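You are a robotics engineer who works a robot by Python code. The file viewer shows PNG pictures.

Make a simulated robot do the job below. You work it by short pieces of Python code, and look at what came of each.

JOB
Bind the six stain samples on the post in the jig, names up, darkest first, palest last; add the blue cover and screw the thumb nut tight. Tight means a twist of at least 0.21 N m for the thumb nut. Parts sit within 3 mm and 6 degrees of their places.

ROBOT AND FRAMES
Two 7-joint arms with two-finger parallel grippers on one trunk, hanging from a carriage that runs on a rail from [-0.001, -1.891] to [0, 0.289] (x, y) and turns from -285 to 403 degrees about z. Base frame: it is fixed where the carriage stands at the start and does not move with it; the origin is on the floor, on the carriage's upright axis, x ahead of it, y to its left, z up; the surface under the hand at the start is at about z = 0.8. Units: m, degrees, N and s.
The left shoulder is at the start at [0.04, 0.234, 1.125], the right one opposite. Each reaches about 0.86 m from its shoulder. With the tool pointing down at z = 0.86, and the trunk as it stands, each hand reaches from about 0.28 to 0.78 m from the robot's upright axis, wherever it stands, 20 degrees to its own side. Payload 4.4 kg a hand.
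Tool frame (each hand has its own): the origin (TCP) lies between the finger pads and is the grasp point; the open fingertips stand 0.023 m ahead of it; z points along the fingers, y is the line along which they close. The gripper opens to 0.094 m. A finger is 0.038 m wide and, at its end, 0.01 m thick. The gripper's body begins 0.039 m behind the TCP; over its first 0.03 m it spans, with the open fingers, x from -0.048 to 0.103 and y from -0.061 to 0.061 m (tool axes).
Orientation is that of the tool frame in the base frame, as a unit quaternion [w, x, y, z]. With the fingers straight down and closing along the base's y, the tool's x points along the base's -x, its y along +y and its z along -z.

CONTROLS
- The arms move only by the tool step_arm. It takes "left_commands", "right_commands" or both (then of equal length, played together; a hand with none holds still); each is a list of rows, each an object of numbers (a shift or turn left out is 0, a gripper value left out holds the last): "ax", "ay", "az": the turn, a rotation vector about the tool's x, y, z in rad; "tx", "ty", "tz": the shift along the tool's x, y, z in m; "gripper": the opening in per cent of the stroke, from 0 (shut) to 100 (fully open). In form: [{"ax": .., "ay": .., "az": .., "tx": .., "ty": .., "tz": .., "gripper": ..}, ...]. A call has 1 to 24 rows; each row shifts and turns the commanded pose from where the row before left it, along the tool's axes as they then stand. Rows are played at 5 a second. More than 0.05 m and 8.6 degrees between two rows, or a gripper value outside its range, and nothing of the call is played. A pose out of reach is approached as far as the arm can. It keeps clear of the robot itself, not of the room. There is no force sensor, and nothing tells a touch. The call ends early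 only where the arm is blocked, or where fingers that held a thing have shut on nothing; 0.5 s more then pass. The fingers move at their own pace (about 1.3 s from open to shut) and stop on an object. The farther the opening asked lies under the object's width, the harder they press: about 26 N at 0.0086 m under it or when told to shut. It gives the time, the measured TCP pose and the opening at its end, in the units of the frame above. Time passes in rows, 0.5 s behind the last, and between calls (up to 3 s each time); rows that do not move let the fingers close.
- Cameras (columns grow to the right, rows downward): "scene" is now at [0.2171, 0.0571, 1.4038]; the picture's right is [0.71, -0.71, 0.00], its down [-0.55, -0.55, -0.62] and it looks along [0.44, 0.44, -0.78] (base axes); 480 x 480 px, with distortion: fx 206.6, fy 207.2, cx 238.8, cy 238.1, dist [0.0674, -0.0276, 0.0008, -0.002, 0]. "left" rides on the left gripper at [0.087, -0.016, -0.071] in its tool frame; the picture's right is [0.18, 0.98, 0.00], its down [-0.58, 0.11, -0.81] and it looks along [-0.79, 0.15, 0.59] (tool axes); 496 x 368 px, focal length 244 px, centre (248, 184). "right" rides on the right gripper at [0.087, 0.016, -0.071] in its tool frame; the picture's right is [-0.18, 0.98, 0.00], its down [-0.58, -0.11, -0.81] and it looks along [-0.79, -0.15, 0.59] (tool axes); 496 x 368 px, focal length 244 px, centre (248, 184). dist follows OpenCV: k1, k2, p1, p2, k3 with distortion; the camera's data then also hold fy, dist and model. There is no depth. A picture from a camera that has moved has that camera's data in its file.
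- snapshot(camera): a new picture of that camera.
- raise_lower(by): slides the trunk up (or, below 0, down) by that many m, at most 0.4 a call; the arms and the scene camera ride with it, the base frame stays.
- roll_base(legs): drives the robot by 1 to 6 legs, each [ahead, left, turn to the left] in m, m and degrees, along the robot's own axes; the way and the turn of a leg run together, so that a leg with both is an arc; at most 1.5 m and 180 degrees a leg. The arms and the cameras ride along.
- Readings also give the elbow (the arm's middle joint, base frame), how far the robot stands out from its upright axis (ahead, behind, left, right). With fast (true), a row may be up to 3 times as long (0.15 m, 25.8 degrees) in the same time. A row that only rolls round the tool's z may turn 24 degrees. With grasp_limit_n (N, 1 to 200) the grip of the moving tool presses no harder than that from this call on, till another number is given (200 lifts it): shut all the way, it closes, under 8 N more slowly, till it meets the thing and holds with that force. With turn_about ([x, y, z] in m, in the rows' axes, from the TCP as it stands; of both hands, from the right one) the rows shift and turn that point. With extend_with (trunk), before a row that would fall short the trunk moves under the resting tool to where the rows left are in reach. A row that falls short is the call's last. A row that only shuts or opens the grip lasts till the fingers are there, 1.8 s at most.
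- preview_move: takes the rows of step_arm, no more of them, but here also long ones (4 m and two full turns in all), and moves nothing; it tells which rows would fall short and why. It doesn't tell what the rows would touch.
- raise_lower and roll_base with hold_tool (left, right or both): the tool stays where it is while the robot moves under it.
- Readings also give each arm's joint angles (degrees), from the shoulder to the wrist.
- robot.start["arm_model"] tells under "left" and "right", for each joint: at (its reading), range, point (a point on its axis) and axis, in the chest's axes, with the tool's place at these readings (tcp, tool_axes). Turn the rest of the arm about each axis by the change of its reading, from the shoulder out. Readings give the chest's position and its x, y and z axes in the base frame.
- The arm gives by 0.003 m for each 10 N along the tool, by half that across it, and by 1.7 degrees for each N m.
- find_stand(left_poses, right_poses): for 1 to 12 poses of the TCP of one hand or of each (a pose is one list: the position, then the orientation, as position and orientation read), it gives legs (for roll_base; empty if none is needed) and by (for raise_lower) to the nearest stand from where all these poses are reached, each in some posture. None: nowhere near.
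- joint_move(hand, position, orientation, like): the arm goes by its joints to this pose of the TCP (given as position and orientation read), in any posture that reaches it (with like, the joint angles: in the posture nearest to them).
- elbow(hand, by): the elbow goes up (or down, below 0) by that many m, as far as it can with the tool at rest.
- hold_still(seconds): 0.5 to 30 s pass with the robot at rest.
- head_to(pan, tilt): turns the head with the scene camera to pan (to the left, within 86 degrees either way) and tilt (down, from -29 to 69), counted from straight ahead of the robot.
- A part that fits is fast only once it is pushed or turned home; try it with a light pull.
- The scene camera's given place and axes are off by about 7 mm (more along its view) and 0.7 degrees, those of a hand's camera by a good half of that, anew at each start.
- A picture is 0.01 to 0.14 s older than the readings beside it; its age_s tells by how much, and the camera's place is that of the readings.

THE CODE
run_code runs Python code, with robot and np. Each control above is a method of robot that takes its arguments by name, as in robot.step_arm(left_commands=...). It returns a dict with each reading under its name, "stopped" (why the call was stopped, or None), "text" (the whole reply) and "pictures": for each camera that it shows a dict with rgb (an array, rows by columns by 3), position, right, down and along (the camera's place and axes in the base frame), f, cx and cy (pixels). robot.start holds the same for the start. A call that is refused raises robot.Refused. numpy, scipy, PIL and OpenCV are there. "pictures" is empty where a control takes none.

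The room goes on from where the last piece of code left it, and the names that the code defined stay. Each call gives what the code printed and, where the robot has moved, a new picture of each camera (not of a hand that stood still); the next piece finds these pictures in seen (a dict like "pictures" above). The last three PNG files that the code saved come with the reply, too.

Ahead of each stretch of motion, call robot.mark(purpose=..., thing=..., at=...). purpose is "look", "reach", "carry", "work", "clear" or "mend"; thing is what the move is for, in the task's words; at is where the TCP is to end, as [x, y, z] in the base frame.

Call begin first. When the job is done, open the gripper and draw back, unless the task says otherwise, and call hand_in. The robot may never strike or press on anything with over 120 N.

Request:
begin()

```text
The code runs in /workdir/runs/start0.
t: 0.0
left_position: [0.3574, 0.3615, 1.0564]
left_orientation: [0.0, -0.001, 1.0, 0.0]
left_grip_width: 0.0941
left_joint angles: [-20.5, 110.4, 28.3, 130.1, 108.8, -82.6, 47.5]
left_elbow: [0.1155, 0.581, 1.2498]
right_position: [0.5371, 0.0672, 1.119]
right_orientation: [0.0, 0.0, 1.0, -0.001]
right_grip_width: 0.094
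right_joint angles: [103.0, 3.2, -83.1, 72.7, -79.7, 101.0, -108.8]
right_elbow: [0.4049, -0.221, 1.2136]
trunk travel left (down, up): [-0.262, 0.508]
robot x, y, heading: [0.0029, -0.0002, -0.1]
stands out: [0.586, 0.094, 0.662, 0.3]
chest position: [0.0002, 0.0002, 1.1254]
chest axes: [[1.0, 0.0, 0.0], [0.0, 1.0, 0.0], [0.0, 0.0, 1.0]]
head pan, tilt: [45.0, 51.4]
at 0 s; pictures: scene, right, left
```

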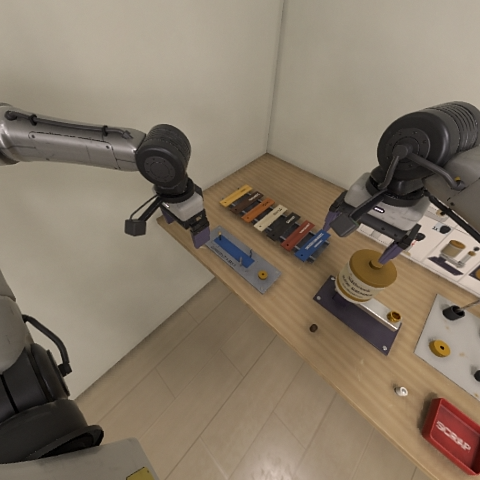

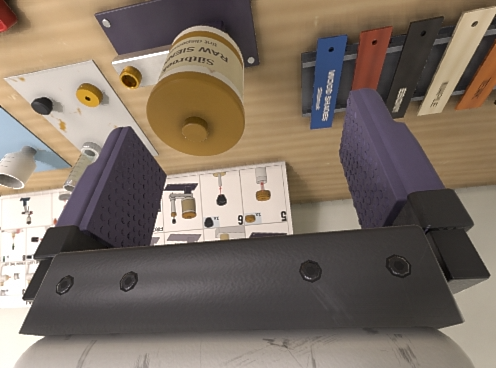

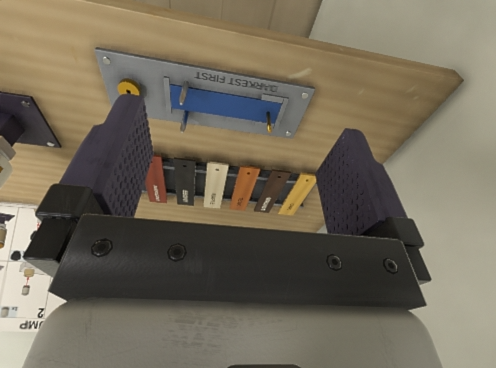

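```python
from PIL import Image
import cv2
S=robot.start
print(S.keys())
for k,p in S['pictures'].items():
    print(k,{a:(b if a!='rgb' else b.shape) for a,b in p.items()})
print(S['arm_model'])
def crop(p,box,scale,name):
    im=Image.fromarray(p['rgb'] if isinstance(p,dict) else p).crop(box)
    im=im.resize((int(im.width*scale),int(im.height*scale)),Image.BICUBIC); im.save(name)
P=S['pictures']
crop(P['scene'],(190,170,350,310),6,'a.png')
crop(P['left'],(80,30,340,230),4,'b.png')
crop(P['right'],(280,0,496,150),4,'c.png')
```

```text
dict_keys(['stopped', 'text', 't', 'left_position', 'left_orientation', 'left_grip_width', 'left_joint angles', 'left_elbow', 'right_position', 'right_orientation', 'right_grip_width', 'right_joint angles', 'right_elbow', 'trunk travel left (down, up)', 'robot x, y, heading', 'stands out', 'chest position', 'chest axes', 'head pan, tilt', 'pictures', 'arm_model'])
scene {'position': array([0.2171, 0.0571, 1.4038]), 'right': array([ 0.707 , -0.7072,  0.    ]), 'down': array([-0.5528, -0.5527, -0.6237]), 'along': array([ 0.4411,  0.441 , -0.7817]), 'f': 206.6, 'cx': 238.8, 'cy': 238.1, 'fy': 207.2, 'dist': array([ 0.0674, -0.0276,  0.0008, -0.002 ,  0.    ]), 'model': 'radial', 'age_s': 0.043, 'rgb': (480, 480, 3)}
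right {'position': array([0.4506, 0.0822, 1.1889]), 'right': array([0.1839, 0.9829, 0.0015]), 'down': array([ 0.5818, -0.1101,  0.8059]), 'along': array([ 0.7922, -0.1473, -0.5921]), 'f': 243.5, 'cx': 248.0, 'cy': 184.0, 'age_s': 0.03, 'rgb': (368, 496, 3)}
left {'position': array([0.2717, 0.3457, 1.1268]), 'right': array([-1.853e-01,  9.826e-01, -3.000e-04]), 'down': array([0.5819, 0.1099, 0.8057]), 'along': array([ 0.7918,  0.1491, -0.5923]), 'f': 243.5, 'cx': 248.0, 'cy': 184.0, 'age_s': 0.035, 'rgb': (368, 496, 3)}
{'left': {'at': [-20.53, 110.42, 28.33, 130.1, 108.76, -82.63, 47.51], 'range': [[-66.0, 170.0], [-23.0, 147.0], [-147.0, 147.0], [2.0, 144.0], [-164.0, 164.0], [-115.0, 115.0], [-172.0, 172.0]], 'point': [[0.04, 0.1614, 0.0], [0.04, 0.2344, 0.0], [0.0537, 0.3396, 0.0367], [0.1165, 0.5801, 0.1257], [0.209, 0.5232, 0.1224], [0.3576, 0.3615, 0.094], [0.3576, 0.3615, 0.039]], 'axis': [[0.0, -1.0, 0.0], [0.9365, 0.0, -0.3508], [-0.1224, -0.9372, -0.3267], [0.155, 0.3071, -0.939], [-0.671, 0.7303, 0.1281], [-0.7364, -0.6765, -0.0003], [-0.0004, -0.0001, 1.0]], 'slides': [False, False, False, False, False, False, False], 'tcp': [0.3576, 0.3615, -0.068], 'tool_axes': [[-1.0, -0.0014, -0.0004], [-0.0014, 1.0, 0.0001], [0.0004, 0.0001, -1.0]]}, 'right': {'at': [102.98, 3.2, -83.09, 72.67, -79.69, 100.99, -108.76], 'range': [[-66.0, 170.0], [-23.0, 147.0], [-147.0, 147.0], [2.0, 144.0], [-164.0, 164.0], [-115.0, 115.0], [-172.0, 172.0]], 'point': [[0.04, -0.1614, 0.0], [0.04, -0.2343, 0.0], [0.1493, -0.2406, 0.0252], [0.4052, -0.2243, 0.0881], [0.4668, -0.1383, 0.1134], [0.5367, 0.0674, 0.1556], [0.5367, 0.0674, 0.1006]], 'axis': [[0.0, -1.0, 0.0], [0.2247, 0.0, -0.9744], [0.9729, -0.0558, 0.2243], [-0.2296, -0.1202, 0.9658], [0.3155, 0.9296, 0.1907], [-0.947, 0.3213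, 0.0002], [-0.0002, 0.0001, -1.0]], 'slides': [False, False, False, False, False, False, False], 'tcp': [0.5366, 0.0674, -0.0064], 'tool_axes': [[-1.0, -0.0002, 0.0002], [-0.0002, 1.0, 0.0001], [-0.0002, 0.0001, -1.0]]}}
at 0 s; pictures: a.png, b.png, c.png
```

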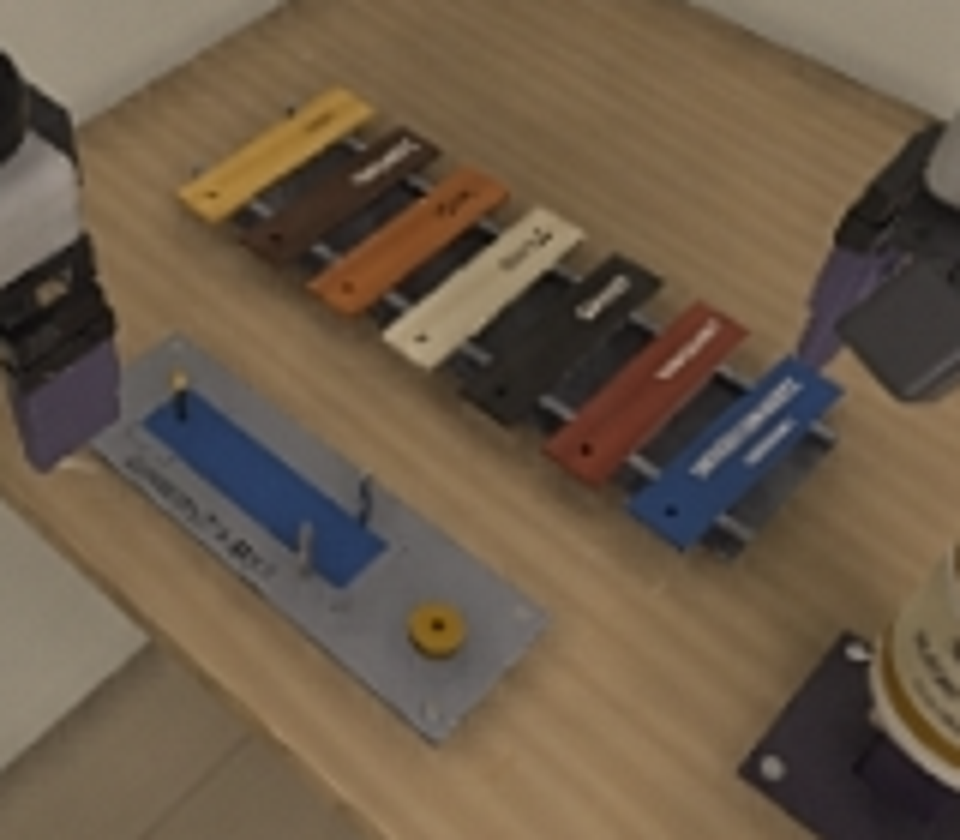

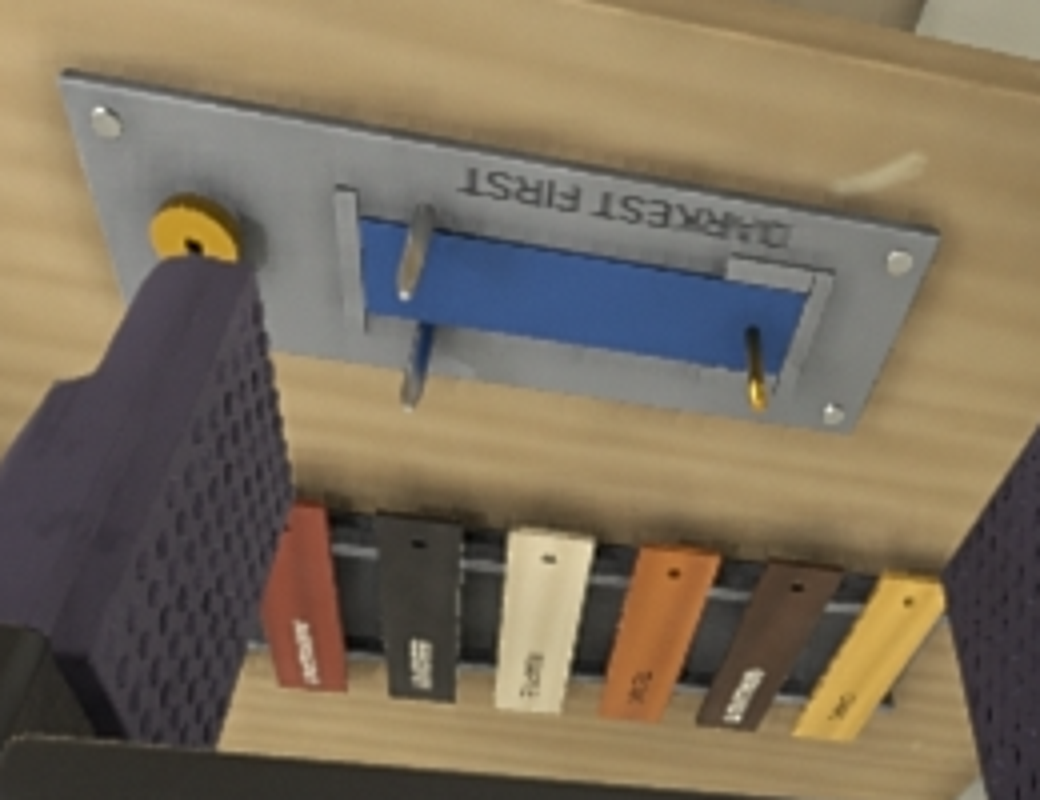

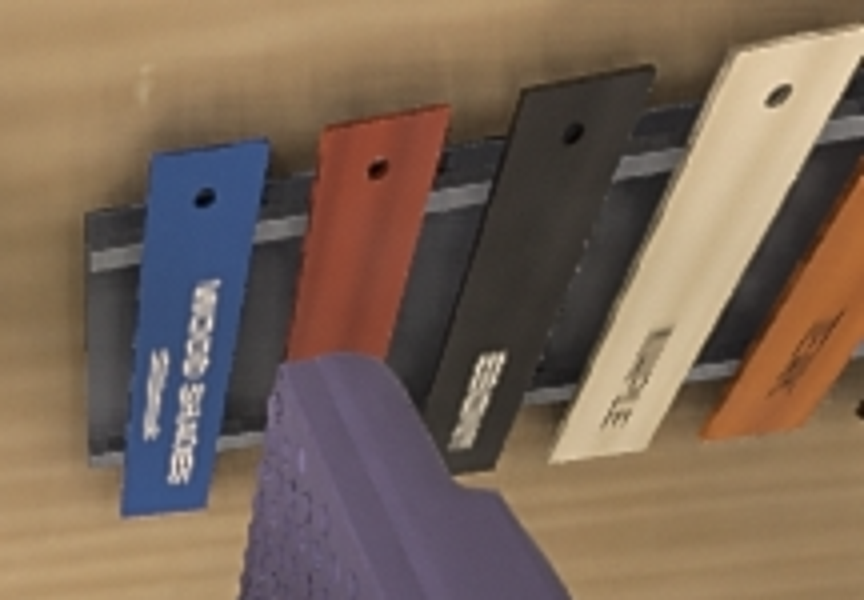

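```python
from scipy.spatial.transform import Rotation as Rot
np.set_printoptions(precision=4,suppress=True,linewidth=150)
def Kof(p): return np.array([[p['f'],0,p['cx']],[0,p.get('fy',p['f']),p['cy']],[0,0,1.]])
def Rof(p):
    R=np.array([p['right'],p['down'],p['along']]).T
    u,s,vt=np.linalg.svd(R); return u@vt
def ray(p,uv):
    uv=np.array(uv,float)
    if 'dist' in p:
        n=cv2.undistortPoints(uv.reshape(1,1,2),Kof(p),np.array(p['dist'])).ravel()
    else: n=(uv-[p['cx'],p['cy']])/p['f']
    d=Rof(p)@np.array([n[0],n[1],1.]); return np.array(p['position']),d/np.linalg.norm(d)
def onz(p,uv,z):
    o,d=ray(p,uv); return o+d*(z-o[2])/d[2]
def proj(p,X):
    X=np.atleast_2d(np.array(X,float)); c=(X-p['position'])@Rof(p)
    r=cv2.projectPoints(c,np.zeros(3),np.zeros(3),Kof(p),np.array(p.get('dist',np.zeros(5))))[0].reshape(-1,2)
    return r if len(r)>1 else r[0]
def tri(obs):
    A=np.zeros((3,3));b=np.zeros(3)
    for p,uv in obs:
        o,d=ray(p,uv);M=np.eye(3)-np.outer(d,d);A+=M;b+=M@o
    X=np.linalg.solve(A,b)
    return X,[np.round(proj(p,X)-np.array(uv),1) for p,uv in obs]
def un(box,s,xy): return (box[0]+(xy[0]+.5)/s-.5,box[1]+(xy[1]+.5)/s-.5)
A=lambda *xy:(P['scene'],un((190,170),6,xy))
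B=lambda *xy:(P['left'],un((80,30),4,xy))
C=lambda *xy:(P['right'],un((280,0),4,xy))
for n,o in dict(post_top=[A(179,377),B(760,405)],post_bot=[A(182,418),B(752,330)],
 pinN_top=[A(304,523),B(404,296)],pinN_bot=[A(306,572),B(424,210)],pinF_top=[A(365,475),B(408,406)],pinF_bot=[A(364,522),B(424,328)],
 nut=[A(437,625),B(194,246)],
 c1=[A(437,742),B(62,74)],c2=[A(178,333),B(853,432)],
 hE=[A(500,391),B(419,544),C(573,133)],hM=[A(421,338),B(549,558),C(778,95)],hT=[A(347,288),B(674,573)],hW=[A(277,239),B(797,588)],hO=[A(211,194),B(909,602)],hMa=[A(585,449),C(378,169)],hB=[A(671,511),C(204,197)],
 bl1=[A(345,589),B(360,218)],bl2=[A(388,546),B(366,312)],bl3=[A(143,422),B(810,292)],
 mp_far1=[A(539,207),B(560,713),C(648,449)],mp_far2=[A(583,233),B(496,709),C(551,462)],
 ).items(): print(n,*tri(o))
```

```text
post_top [0.4846 0.4159 0.8766] [array([-0. ,  0.5]), array([0.4, 1.1])]
post_bot [0.4816 0.4142 0.8427] [array([-0.1,  0.7]), array([0.5, 1.8])]
pinN_top [0.465  0.2996 0.8752] [array([-0.2,  0.7]), array([0.5, 1.8])]
pinN_bot [0.4655 0.2985 0.8285] [array([-0.3,  0.7]), array([0.4, 1.8])]
pinF_top [0.5104 0.2991 0.8732] [array([-0.1,  0.5]), array([0.4, 1.2])]
pinF_bot [0.511  0.2978 0.8301] [array([-0.1,  0.4]), array([0.3, 0.9])]
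nut [0.4864 0.2251 0.8382] [array([-0.3,  0.7]), array([0.6, 1.8])]
c1 [0.4469 0.1889 0.8182] [array([-0.3,  0.7]), array([0.6, 2. ])]
c2 [0.5269 0.4685 0.8364] [array([0. , 0.8]), array([0.8, 1.7])]
hE [0.6361 0.2954 0.8298] [array([1.6, 1.9]), array([1.4, 0.9]), array([ 5.5, -0.9])]
hM [0.6356 0.3569 0.8295] [array([1.7, 1.7]), array([1.7, 1. ]), array([ 5.6, -1.4])]
hT [0.6195 0.4136 0.846 ] [array([0.1, 1.3]), array([1.1, 2.3])]
hW [0.6172 0.4725 0.8485] [array([0.2, 1.4]), array([1.4, 2.5])]
hO [0.6103 0.5255 0.8556] [array([0.4, 1.7]), array([2., 3.])]
hMa [0.6522 0.2434 0.806 ] [array([0.8, 1.9]), array([4.8, 1.8])]
hB [0.6358 0.1756 0.8303] [array([1.7, 1.8]), array([5.8, 0.1])]
bl1 [0.4734 0.2771 0.8269] [array([-0.3,  0.7]), array([0.4, 1.8])]
bl2 [0.508  0.2776 0.8306] [array([-0.2,  0.6]), array([0.4, 1.3])]
bl3 [0.466  0.431  0.8379] [array([-0.2,  0.7]), array([0.4, 1.8])]
mp_far1 [0.7803 0.3767 0.8302] [array([2. , 1.7]), array([1.8, 1.4]), array([ 4.2, -1.2])]
mp_far2 [0.7798 0.3385 0.8312] [array([2.3, 1.9]), array([1.6, 1.1]), array([ 5.3, -1.1])]
at 0 s; pictures: none, as the robot has not moved
```

```python
def Rdown(yaw):  # yaw: turn about base z from the start orientation
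    return Rot.from_euler('z',yaw,degrees=True).as_matrix()@np.diag([-1.,1,-1])
def q_of(R):
    q=Rot.from_matrix(R).as_quat(); return [float(q[3]),*map(float,q[:3])]
def R_of(q): return Rot.from_quat([q[1],q[2],q[3],q[0]]).as_matrix()
poses=[[0.68,y,z]+q_of(Rdown(0)) for y in (0.175,0.3,0.54) for z in (0.845,0.92)]+[[0.487,0.375,z]+q_of(Rdown(-90)) for z in (0.845,0.93)]+[[0.487,0.225,0.845]+q_of(Rdown(0))]
print(robot.find_stand(left_poses=poses)['text'])
for p in poses: print(p[:3],robot.find_stand(left_poses=[p])['text'])
im=Image.fromarray(P['scene']['rgb']).resize((1200,1200),Image.BICUBIC);im.save('a.png')
```

```text
legs: [[0.0001, 0.1501, 0.0], [0.0, 0.0, -30.0]]
by: 0.0
[0.68, 0.175, 0.845] legs: [[0.0, 0.0, -30.0]]
by: 0.0
[0.68, 0.175, 0.92] legs: [[0.0, 0.0, -30.0]]
by: 0.0
[0.68, 0.3, 0.845] legs: [[0.0, 0.0, -30.0]]
by: 0.0
[0.68, 0.3, 0.92] legs: [[0.0, 0.0, -30.0]]
by: 0.0
[0.68, 0.54, 0.845] legs: [[0.0001, 0.2246, 0.0], [0.0, 0.0, -30.0]]
by: 0.0
[0.68, 0.54, 0.92] legs: [[0.0001, 0.1501, 0.0], [0.0, 0.0, -30.0]]
by: 0.0
[0.487, 0.375, 0.845] legs: []
by: 0.0
[0.487, 0.375, 0.93] legs: []
by: 0.0
[0.487, 0.225, 0.845] legs: []
by: 0.0
at 0 s; pictures: scene, a.png
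```

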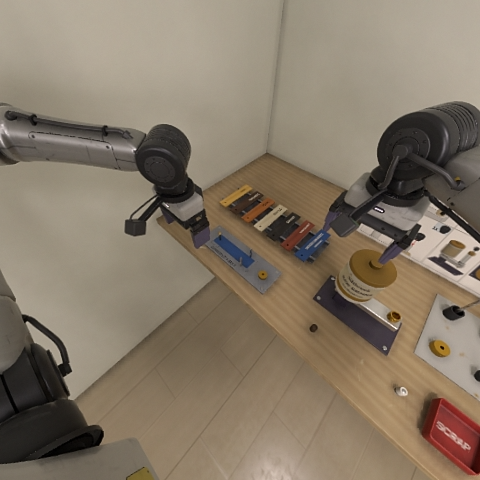

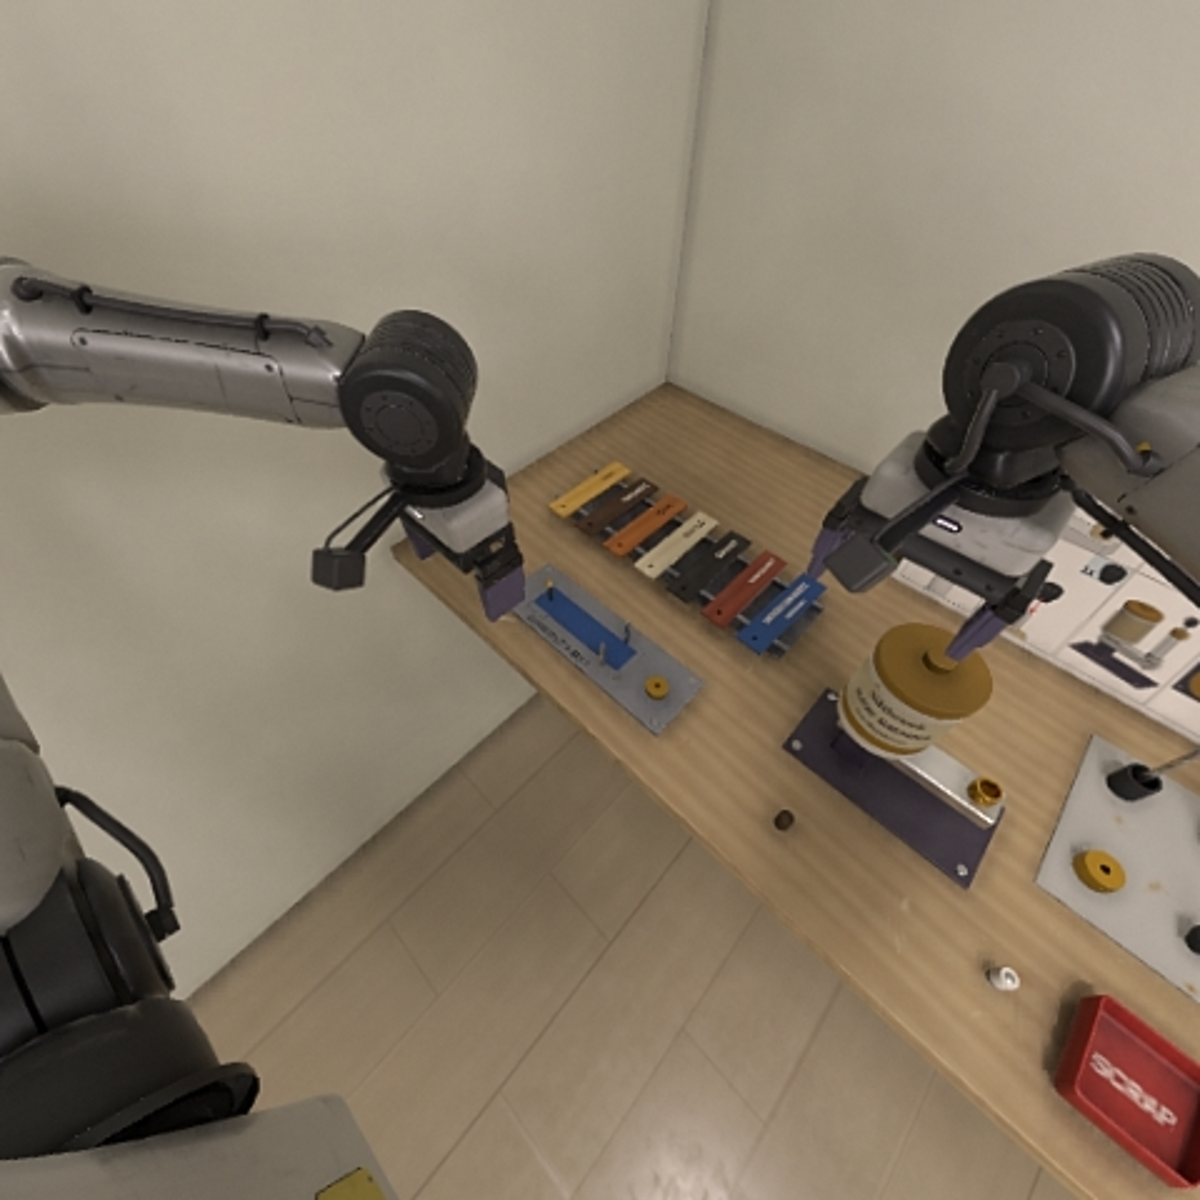

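```python
sc=P['scene']
print('table corner',onz(sc,(267,153),0.82),onz(sc,(156,219),0.82))
print('wall floor',onz(sc,(213,279),0),onz(sc,(75,398),0))
print('knob',tri([(sc,(376,262)),(P['right'],(194,131))]))
print('corner',tri([(sc,(156,219)),(P['left'],(464,82))]))
print('lid', onz(sc,(373,267),1.0),onz(P['right'],(195,112),1.0))
AM=S['arm_model']['left']
def fk(q,m=AM):
    R=np.eye(3);t=np.zeros(3);pts=[]
    for i in range(7):
        p=np.array(m['point'][i]);a=np.array(m['axis'][i]);a=a/np.linalg.norm(a)
        pts.append(R@p+t)
        Ri=Rot.from_rotvec(a*np.radians(q[i]-m['at'][i])).as_matrix()
        t=R@(p-Ri@p)+t;R=R@Ri
    return R@np.array(m['tcp'])+t,R@np.array(m['tool_axes']).T,np.array(pts)
_,_,pts=fk(AM['at']);print(np.linalg.norm(pts[3]-pts[1]),np.linalg.norm(pts[5]-pts[3]))
for q4 in (2,10,20,30,40,60): 
    q=list(AM['at']);q[3]=q4;_,_,pp=fk(q);print(q4,np.linalg.norm(pp[5]-pp[1]))
for yb,h in ((0.15,-30),(0.225,-30),(0.225,-35),(0.2,-40)):
    sh=Rot.from_euler('z',h,degrees=True).apply([0.04,0.234,1.125])+[0,yb,0]
    print(yb,h,sh,[round(np.linalg.norm(np.array(p[:3])+[0,0,0.162]-sh),3) for p in poses], Rot.from_euler('z',h,degrees=True).apply([0.537,0.067,1.119])+[0,yb,0])
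```

```text
table corner [1.0592 0.6872 0.82  ] [0.3876 0.6784 0.82  ]
wall floor [0.5969 0.7095 0.    ] [-0.3499  0.6996 -0.    ]
knob (array([0.5569, 0.0241, 1.0586]), [array([-0.1,  0.1]), array([-0. ,  0.3])])
corner (array([0.3553, 0.5596, 0.9272]), [array([0.5, 0.9]), array([3.2, 2.2])])
lid [0.5973 0.0176 1.    ] [0.5825 0.0075 1.    ]
0.37571429304725684 0.3269863299894966
2 0.7008801952727501
10 0.7026986800562606
20 0.7001812494151404
30 0.6923610622241064
40 0.6792985320687965
60 0.6378904424415839
0.15 -30 [0.1516 0.3326 1.125 ] [np.float64(0.564), np.float64(0.553), np.float64(0.542), np.float64(0.531), np.float64(0.58), np.float64(0.569), np.float64(0.358), np.float64(0.34), np.float64(0.371)] [ 0.4986 -0.0605  1.119 ]
0.225 -30 [0.1516 0.4076 1.125 ] [np.float64(0.589), np.float64(0.579), np.float64(0.552), np.float64(0.541), np.float64(0.557), np.float64(0.546), np.float64(0.357), np.float64(0.339), np.float64(0.4)] [0.4986 0.0145 1.119 ]
0.225 -35 [0.167  0.3937 1.125 ] [np.float64(0.57), np.float64(0.559), np.float64(0.535), np.float64(0.523), np.float64(0.546), np.float64(0.535), np.float64(0.342), np.float64(0.322), np.float64(0.381)] [ 0.4783 -0.0281  1.119 ]
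0.2 -40 [0.1811 0.3535 1.125 ] [np.float64(0.543), np.float64(0.532), np.float64(0.515), np.float64(0.504), np.float64(0.546), np.float64(0.534), np.float64(0.329), np.float64(0.308), np.float64(0.352)] [ 0.4544 -0.0939  1.119 ]
at 0 s; pictures: none, as the robot has not moved
```

```python
from scipy.optimize import least_squares
lo,hi=np.array(AM['range']).T
def ik(p,R,head,q0,chest=(0,0,1.1254)):
    Rb=Rot.from_euler('z',head,degrees=True).as_matrix()
    pc=Rb.T@(np.array(p)-chest);Rc=Rb.T@R
    def f(q):
        t,Rr,_=fk(q);return np.r_[(t-pc)*1000,Rot.from_matrix(Rr@Rc.T).as_rotvec()*300,(q-q0)*0.01]
    s=least_squares(f,np.clip(q0,lo+.1,hi-.1),bounds=(lo,hi));return s.x,np.linalg.norm(s.fun[:6]),Rb@fk(s.x)[2][3]+chest
q=np.array(AM['at'])
for h in (-10,-20,-25,-30):
    q,e,el=ik(S['left_position'],Rdown(0),h,q);print(h,q.round(0),round(e,2),el)
for p,yw in (([0.5,0.33,1.0],0),([0.68,0.3,0.92],0),([0.68,0.3,0.845],0),([0.487,0.375,0.92],-90),([0.487,0.375,0.85],-90),([0.68,0.54,0.845],0),([0.487,0.375,0.92],-90),([0.68,0.175,0.845],0),([0.487,0.225,0.845],0)):
    q,e,el=ik(p,Rdown(yw),-25,q);print(p,yw,q.round(0),round(e,2),el)
```

```text
-10 [ 19. 120. -18. 136. 113. -73.  43.] 0.0 [0.1069 0.5537 1.3034]
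-20 [ 37. 134. -43. 140. 115. -67.  36.] 0.0 [0.0948 0.5177 1.3348]
-25 [ 43. 141. -52. 142. 116. -66.  33.] 0.0 [0.0874 0.5006 1.3394]
-30 [ 49. 147. -60. 143. 115. -67.  30.] 0.0 [0.0783 0.4871 1.3335]
[0.5, 0.33, 1.0] 0 [ 35. 108. -40. 123. 101. -79.  46.] 0.0 [0.2552 0.539  1.2191]
[0.68, 0.3, 0.92] 0 [-45. 125.   8.  86. 123. -54.  26.] 0.0 [0.4223 0.3992 1.2571]
[0.68, 0.3, 0.845] 0 [-57. 125.  12.  83. 124. -46.  26.] 0.0 [0.4461 0.3848 1.2191]
[0.487, 0.375, 0.92] -90 [-63.  71.  63. 122.  82. -93. -50.] 0.0 [0.2164 0.558  1.0685]
[0.487, 0.375, 0.85] -90 [-65.  72.  52. 119.  76. -81. -50.] 0.0 [0.2217 0.557  1.0703]
[0.68, 0.54, 0.845] 0 [-66. 106.  23.  53. 125. -61.  -9.] 0.01 [0.3934 0.4677 1.1468]
[0.487, 0.375, 0.92] -90 [-65.  71.  64. 122.  82. -92. -50.] 0.0 [0.2166 0.5586 1.0734]
[0.68, 0.175, 0.845] 0 [-66. 132.  28.  85. 115. -50.  44.] 0.01 [0.4751 0.334  1.2061]
[0.487, 0.225, 0.845] 0 [-48. 103.  20. 127.  79. -61.  72.] 0.0 [0.3711 0.4849 1.168 ]
at 0 s; pictures: none, as the robot has not moved
```

```python
LOG=[]   # (tag, reading, pictures)
def log(tag,r,cams=('left',)):
    pics=dict(r.get('pictures') or {})
    for c in cams:
        if c not in pics: pics.update(robot.snapshot(camera=c)['pictures'])
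    LOG.append(dict(tag=tag,r=r,pics=pics)); return LOG[-1]
LOG.append(dict(tag='start',r=S,pics=P))
robot.mark(purpose='reach',thing='ebony stain sample',at=[0.477,0.177,1.056])
r=robot.roll_base(legs=[[0,0,-25]]);print(r['text'])
robot.mark(purpose='look',thing='jig and stain samples',at=[0.477,0.177,1.056])
r=robot.head_to(pan=68,tilt=50);print(r['text'])
L=log('turned',r,('left','scene'))
print({k:v for k,v in L['pics']['scene'].items() if k!='rgb'})
```

```text
t: 1.8
left_position: [0.4768, 0.1776, 1.0556]
left_orientation: [-0.001, 0.215, 0.977, 0.0]
left_grip_width: 0.0941
left_joint angles: [-20.6, 110.4, 28.3, 130.1, 108.8, -82.6, 47.5]
left_elbow: [0.348, 0.4753, 1.2531]
right_position: [0.5148, -0.1637, 1.1193]
right_orientation: [0.001, 0.216, 0.976, 0.001]
right_grip_width: 0.094
right_joint angles: [103.0, 3.2, -83.1, 72.7, -79.7, 101.0, -108.8]
right_elbow: [0.2721, -0.3769, 1.2113]
trunk travel left (down, up): [-0.262, 0.508]
robot x, y, heading: [-0.0013, 0.0, -24.9]
stands out: [0.585, 0.094, 0.662, 0.3]
chest position: [0.0002, 0.0006, 1.1254]
chest axes: [[0.9069, -0.4213, -0.0001], [0.4213, 0.9069, 0.0003], [0.0, -0.0003, 1.0]]
head pan, tilt: [45.0, 51.4]
t: 3.0
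left_position: [0.4764, 0.1765, 1.0564]
left_orientation: [-0.001, 0.216, 0.976, 0.0]
left_grip_width: 0.0941
left_joint angles: [-20.5, 110.4, 28.3, 130.1, 108.8, -82.6, 47.5]
left_elbow: [0.348, 0.4753, 1.2531]
right_position: [0.5146, -0.1652, 1.1188]
right_orientation: [0.001, 0.216, 0.976, 0.0]
right_grip_width: 0.094
right_joint angles: [103.0, 3.2, -83.1, 72.7, -79.7, 101.0, -108.8]
right_elbow: [0.2721, -0.3769, 1.2113]
trunk travel left (down, up): [-0.262, 0.508]
robot x, y, heading: [-0.0013, 0.0, -24.9]
stands out: [0.586, 0.094, 0.662, 0.3]
chest position: [0.0002, 0.0002, 1.1254]
chest axes: [[0.9067, -0.4217, 0.0], [0.4217, 0.9067, 0.0], [0.0, 0.0, 1.0]]
head pan, tilt: [67.9, 50.0]
{'position': array([ 0.2052, -0.0114,  1.4058]), 'right': array([ 0.6819, -0.7314,  0.    ]), 'down': array([-0.5605, -0.5225, -0.6425]), 'along': array([ 0.47  ,  0.4381, -0.7663]), 'f': 206.6, 'cx': 238.8, 'cy': 238.1, 'fy': 207.2, 'dist': array([ 0.0674, -0.0276,  0.0008, -0.002 ,  0.    ]), 'model': 'radial', 'age_s': 0.028}
at 3 s; pictures: scene, right, left
```

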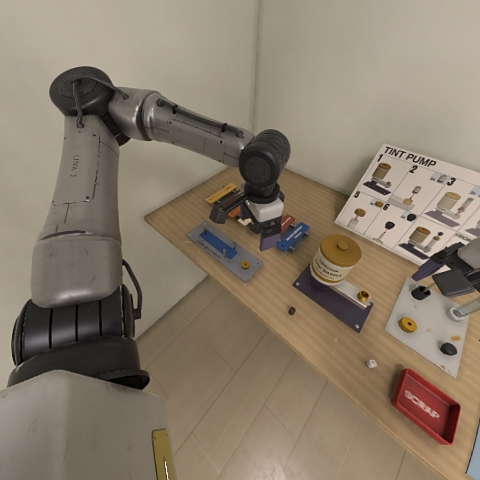

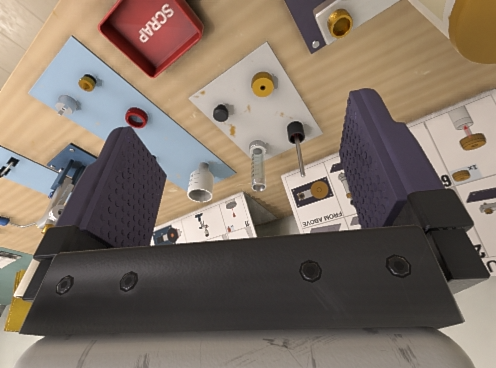

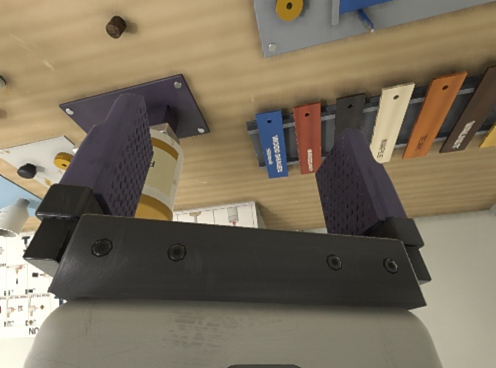

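```python
L1=LOG[1]['pics']['left']
crop(L1,(236,0,496,190),4,'a.png')
CMD={'p':np.array(r['left_position']),'R':R_of(r['left_orientation']),'g':100.}
def plan(wps,v=0.035,w=8.0,start=None,ease=True):
    """wps: list of (pos,R,grip or None). straight pieces, rows limited to v m and w deg"""
    st=start or CMD;p,R,g=st['p'].copy(),st['R'].copy(),st['g'];rows=[]
    for wp in wps:
        p1,R1,g1=np.array(wp[0],float),wp[1],wp[2];vv=wp[3] if len(wp)>3 else v
        rv=Rot.from_matrix(R.T@R1).as_rotvec()
        n=max(1,int(np.ceil(np.linalg.norm(p1-p)/vv-1e-6)),int(np.ceil(np.degrees(np.linalg.norm(rv))/w-1e-6)))
        dp=(p1-p)/n
        for i in range(n):
            t=R.T@dp;row=dict(tx=float(t[0]),ty=float(t[1]),tz=float(t[2]),ax=float(rv[0]/n),ay=float(rv[1]/n),az=float(rv[2]/n))
            if g1 is not None and i==0: row['gripper']=float(g1);g=g1
            rows.append(row);p=p+dp;R=R@Rot.from_rotvec(rv/n).as_matrix()
    return rows,dict(p=p,R=R,g=g)
def brief(r):
    Rm=R_of(r['left_orientation'])
    print('t',r['t'],'stop',r['stopped'],'pos',r['left_position'],'err mm',((np.array(r['left_position'])-CMD['p'])*1000).round(1),'rot err',np.degrees(Rot.from_matrix(Rm@CMD['R'].T).as_rotvec()).round(2),'grip',r['left_grip_width'],'\n  q',r['left_joint angles'],'elbow',r['left_elbow'],'chest',r['chest position'])
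def go(wps,tag='',v=0.035,w=8.0,**kw):
    rows,end=plan(wps,v,w)
    r=robot.step_arm(left_commands=rows,**kw);CMD.update(end);brief(r)
    if r['stopped']: print(r['text'])
    L=log(tag,r);L['cmd']=dict(CMD);return L
rows,_=plan([([0.56,0.26,1.0],Rdown(-10),56),([0.675,0.297,0.92],Rdown(0),None)])
print(robot.preview_move(left_commands=rows)['text'])
```

```text
every row is in reach
at 3 s; pictures: scene, a.png
```

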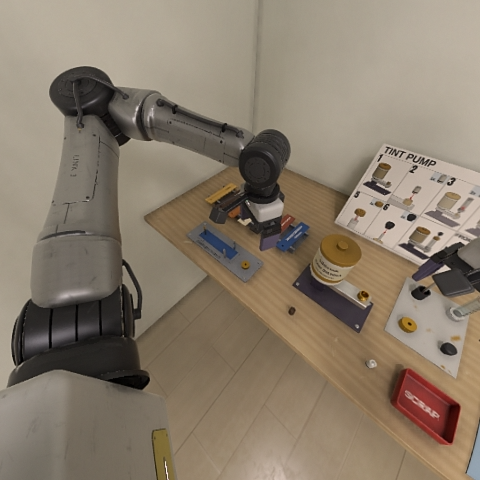

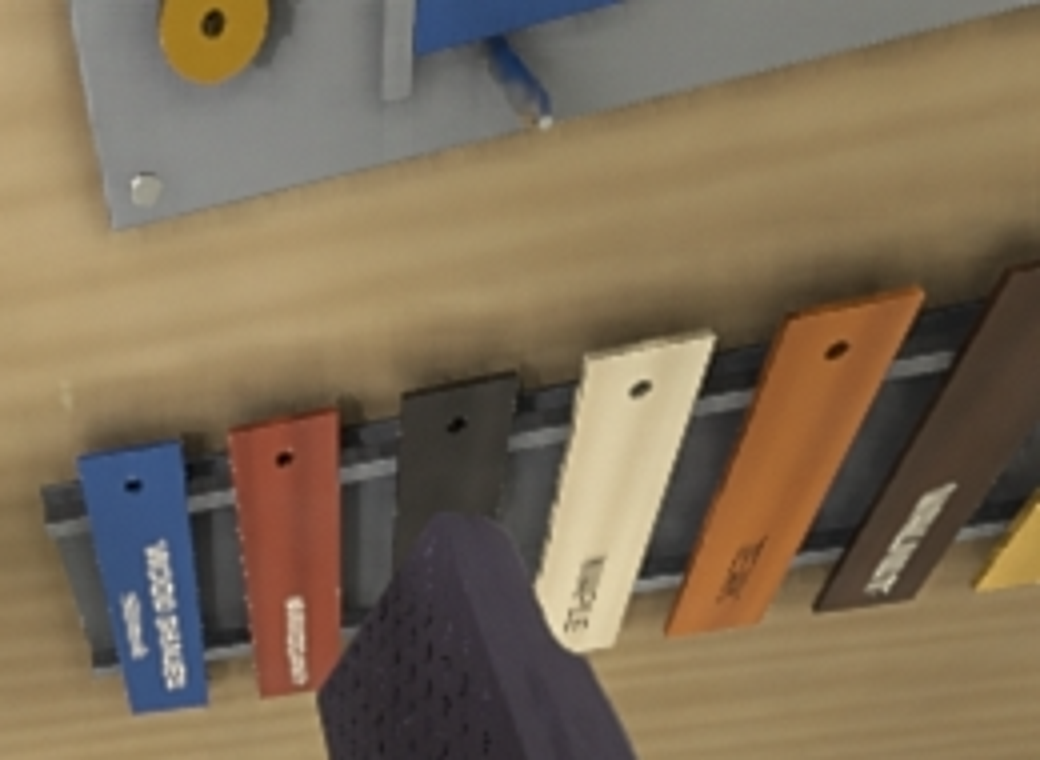

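```python
D=lambda *xy:(L1,un((236,0),4,xy))
for n,o in dict(nut=[B(194,246),D(212,23)],pinF=[B(408,406),D(545,122)],hE=[B(419,544),D(457,425)],hM=[B(549,558),D(641,388)],hT=[B(674,573),D(837,349)],bl2=[B(366,312),D(414,57)],tk=[B(600,717),D(666,636)]).items(): print(n,*tri(o))
robot.mark(purpose='reach',thing='ebony stain sample',at=[0.675,0.297,0.845])
L=go([([0.575,0.26,0.985],Rdown(-10),56)],'way1')
```

```text
nut [0.4959 0.2173 0.8209] [array([-0.3, -0.4]), array([0.4, 0.5])]
pinF [0.5266 0.2949 0.8537] [array([0., 0.]), array([-0., -0.])]
hE [0.6455 0.291  0.8197] [array([-0.1, -0.3]), array([0.2, 0.3])]
hM [0.6451 0.3536 0.8194] [array([-0. , -0.1]), array([0.1, 0.1])]
hT [0.6454 0.4162 0.8191] [array([-0.1, -0.2]), array([0.2, 0.2])]
bl2 [0.5216 0.2722 0.81  ] [array([-0.2, -0.3]), array([0.2, 0.3])]
tk [0.7969 0.3977 0.8162] [array([-0.1, -0.4]), array([0.3, 0.4])]
t 4.6 stop None pos [0.5763, 0.2612, 0.9864] err mm [1.3 1.2 1.4] rot err [ 0.13  0.22 -0.21] grip 0.0532 
  q [-26.1, 104.4, 19.9, 111.6, 99.7, -79.1, 41.1] elbow [0.3536, 0.4922, 1.2069] chest [0.0001, 0.0001, 1.1254]
at 5 s; pictures: scene, left
```

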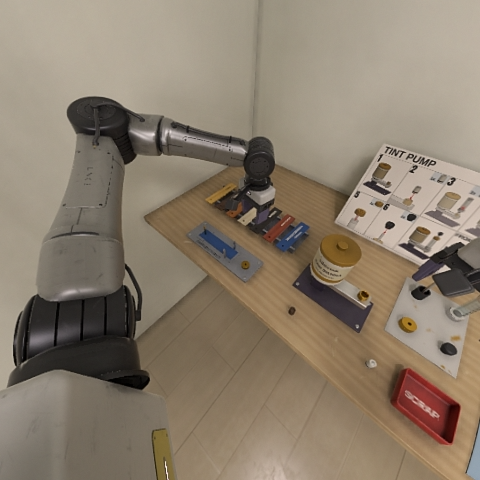

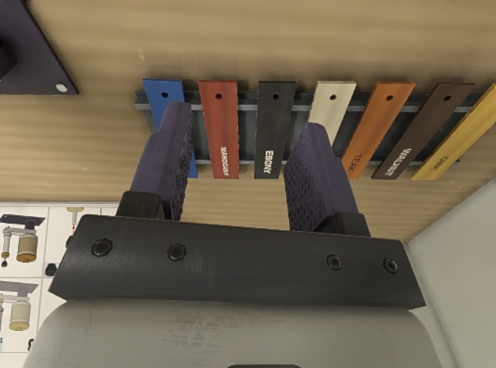

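```python
s=robot.snapshot(camera='left');print(s.keys(),s['text'])
print({k:v for k,v in s['pictures']['left'].items() if k!='rgb'})
print({k:v for k,v in LOG[-1]['pics']['left'].items() if k!='rgb'}, LOG[-1]['r']['pictures'].keys())
print(LOG[-1]['r']['left_orientation'])
L2=LOG[2]['pics']['left']
print(tri([B(419,544),D(457,425),(L2,(276.5,97))]))
L=go([([0.665,0.289,0.90],Rdown(0),None)],'way2')
```

```text
dict_keys(['stopped', 'text', 'taken', 'pictures']) taken
{'position': array([0.4875, 0.2603, 1.057 ]), 'right': array([-0.0085,  1.    ,  0.0011]), 'down': array([0.5931, 0.0041, 0.8051]), 'along': array([ 0.8051,  0.0075, -0.5931]), 'f': 243.5, 'cx': 248.0, 'cy': 184.0, 'age_s': 0.045}
{'position': array([0.4875, 0.2603, 1.057 ]), 'right': array([-0.0085,  1.    ,  0.0011]), 'down': array([0.5931, 0.0041, 0.8051]), 'along': array([ 0.8051,  0.0075, -0.5931]), 'f': 243.5, 'cx': 248.0, 'cy': 184.0, 'age_s': 0.045} dict_keys([])
[-0.002, 0.089, 0.996, 0.001]
(array([0.6463, 0.2918, 0.8194]), [array([ 0.4, -0. ]), array([0.7, 0.5]), array([-1.4, -0.8])])
t 5.9 stop None pos [0.666, 0.2894, 0.9016] err mm [1.  0.4 1.6] rot err [ 0. -0. -0.] grip 0.0532 
  q [-51.0, 114.9, 24.0, 89.5, 107.7, -61.5, 35.8] elbow [0.4117, 0.435, 1.2084] chest [0.0002, 0.0001, 1.1254]
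at 6 s; pictures: scene, left
```

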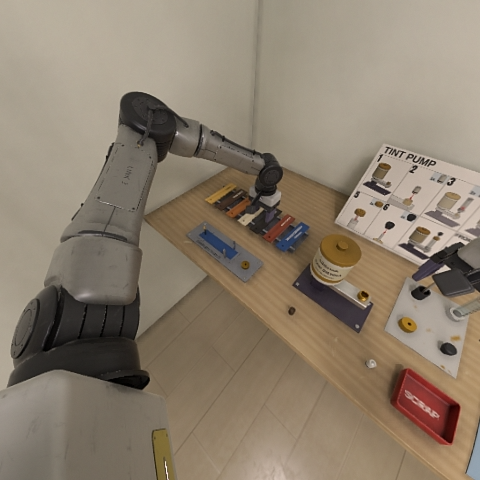

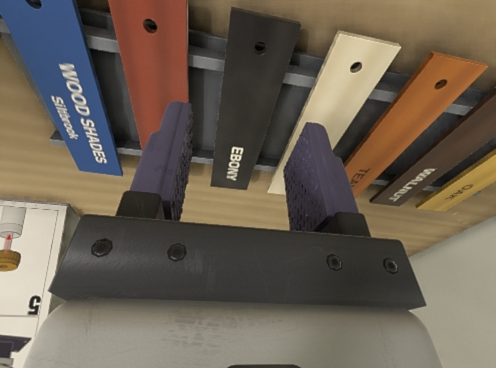

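```python
L3=LOG[3]['pics']['left']
def avg(L,n=6,cam='left'):
    ims=[robot.snapshot(camera=cam)['pictures'][cam] for _ in range(n)]
    p=dict(ims[-1]);p['f32']=np.mean([i['rgb'].astype(np.float32) for i in ims],0);p['rgb']=p['f32'].round().astype(np.uint8)
    L['pics'][cam]=p;return p
old=L3['rgb'].copy();L3=avg(LOG[3]);print(np.abs(old-L3['f32']).mean())
crop(L3,(0,0,250,230),4,'a.png');crop(L3,(196,0,496,230),4,'b.png');crop(L2,(130,70,496,200),3.5,'c.png')
```

```text
3.306711
at 6 s; pictures: a.png, b.png, c.png
```

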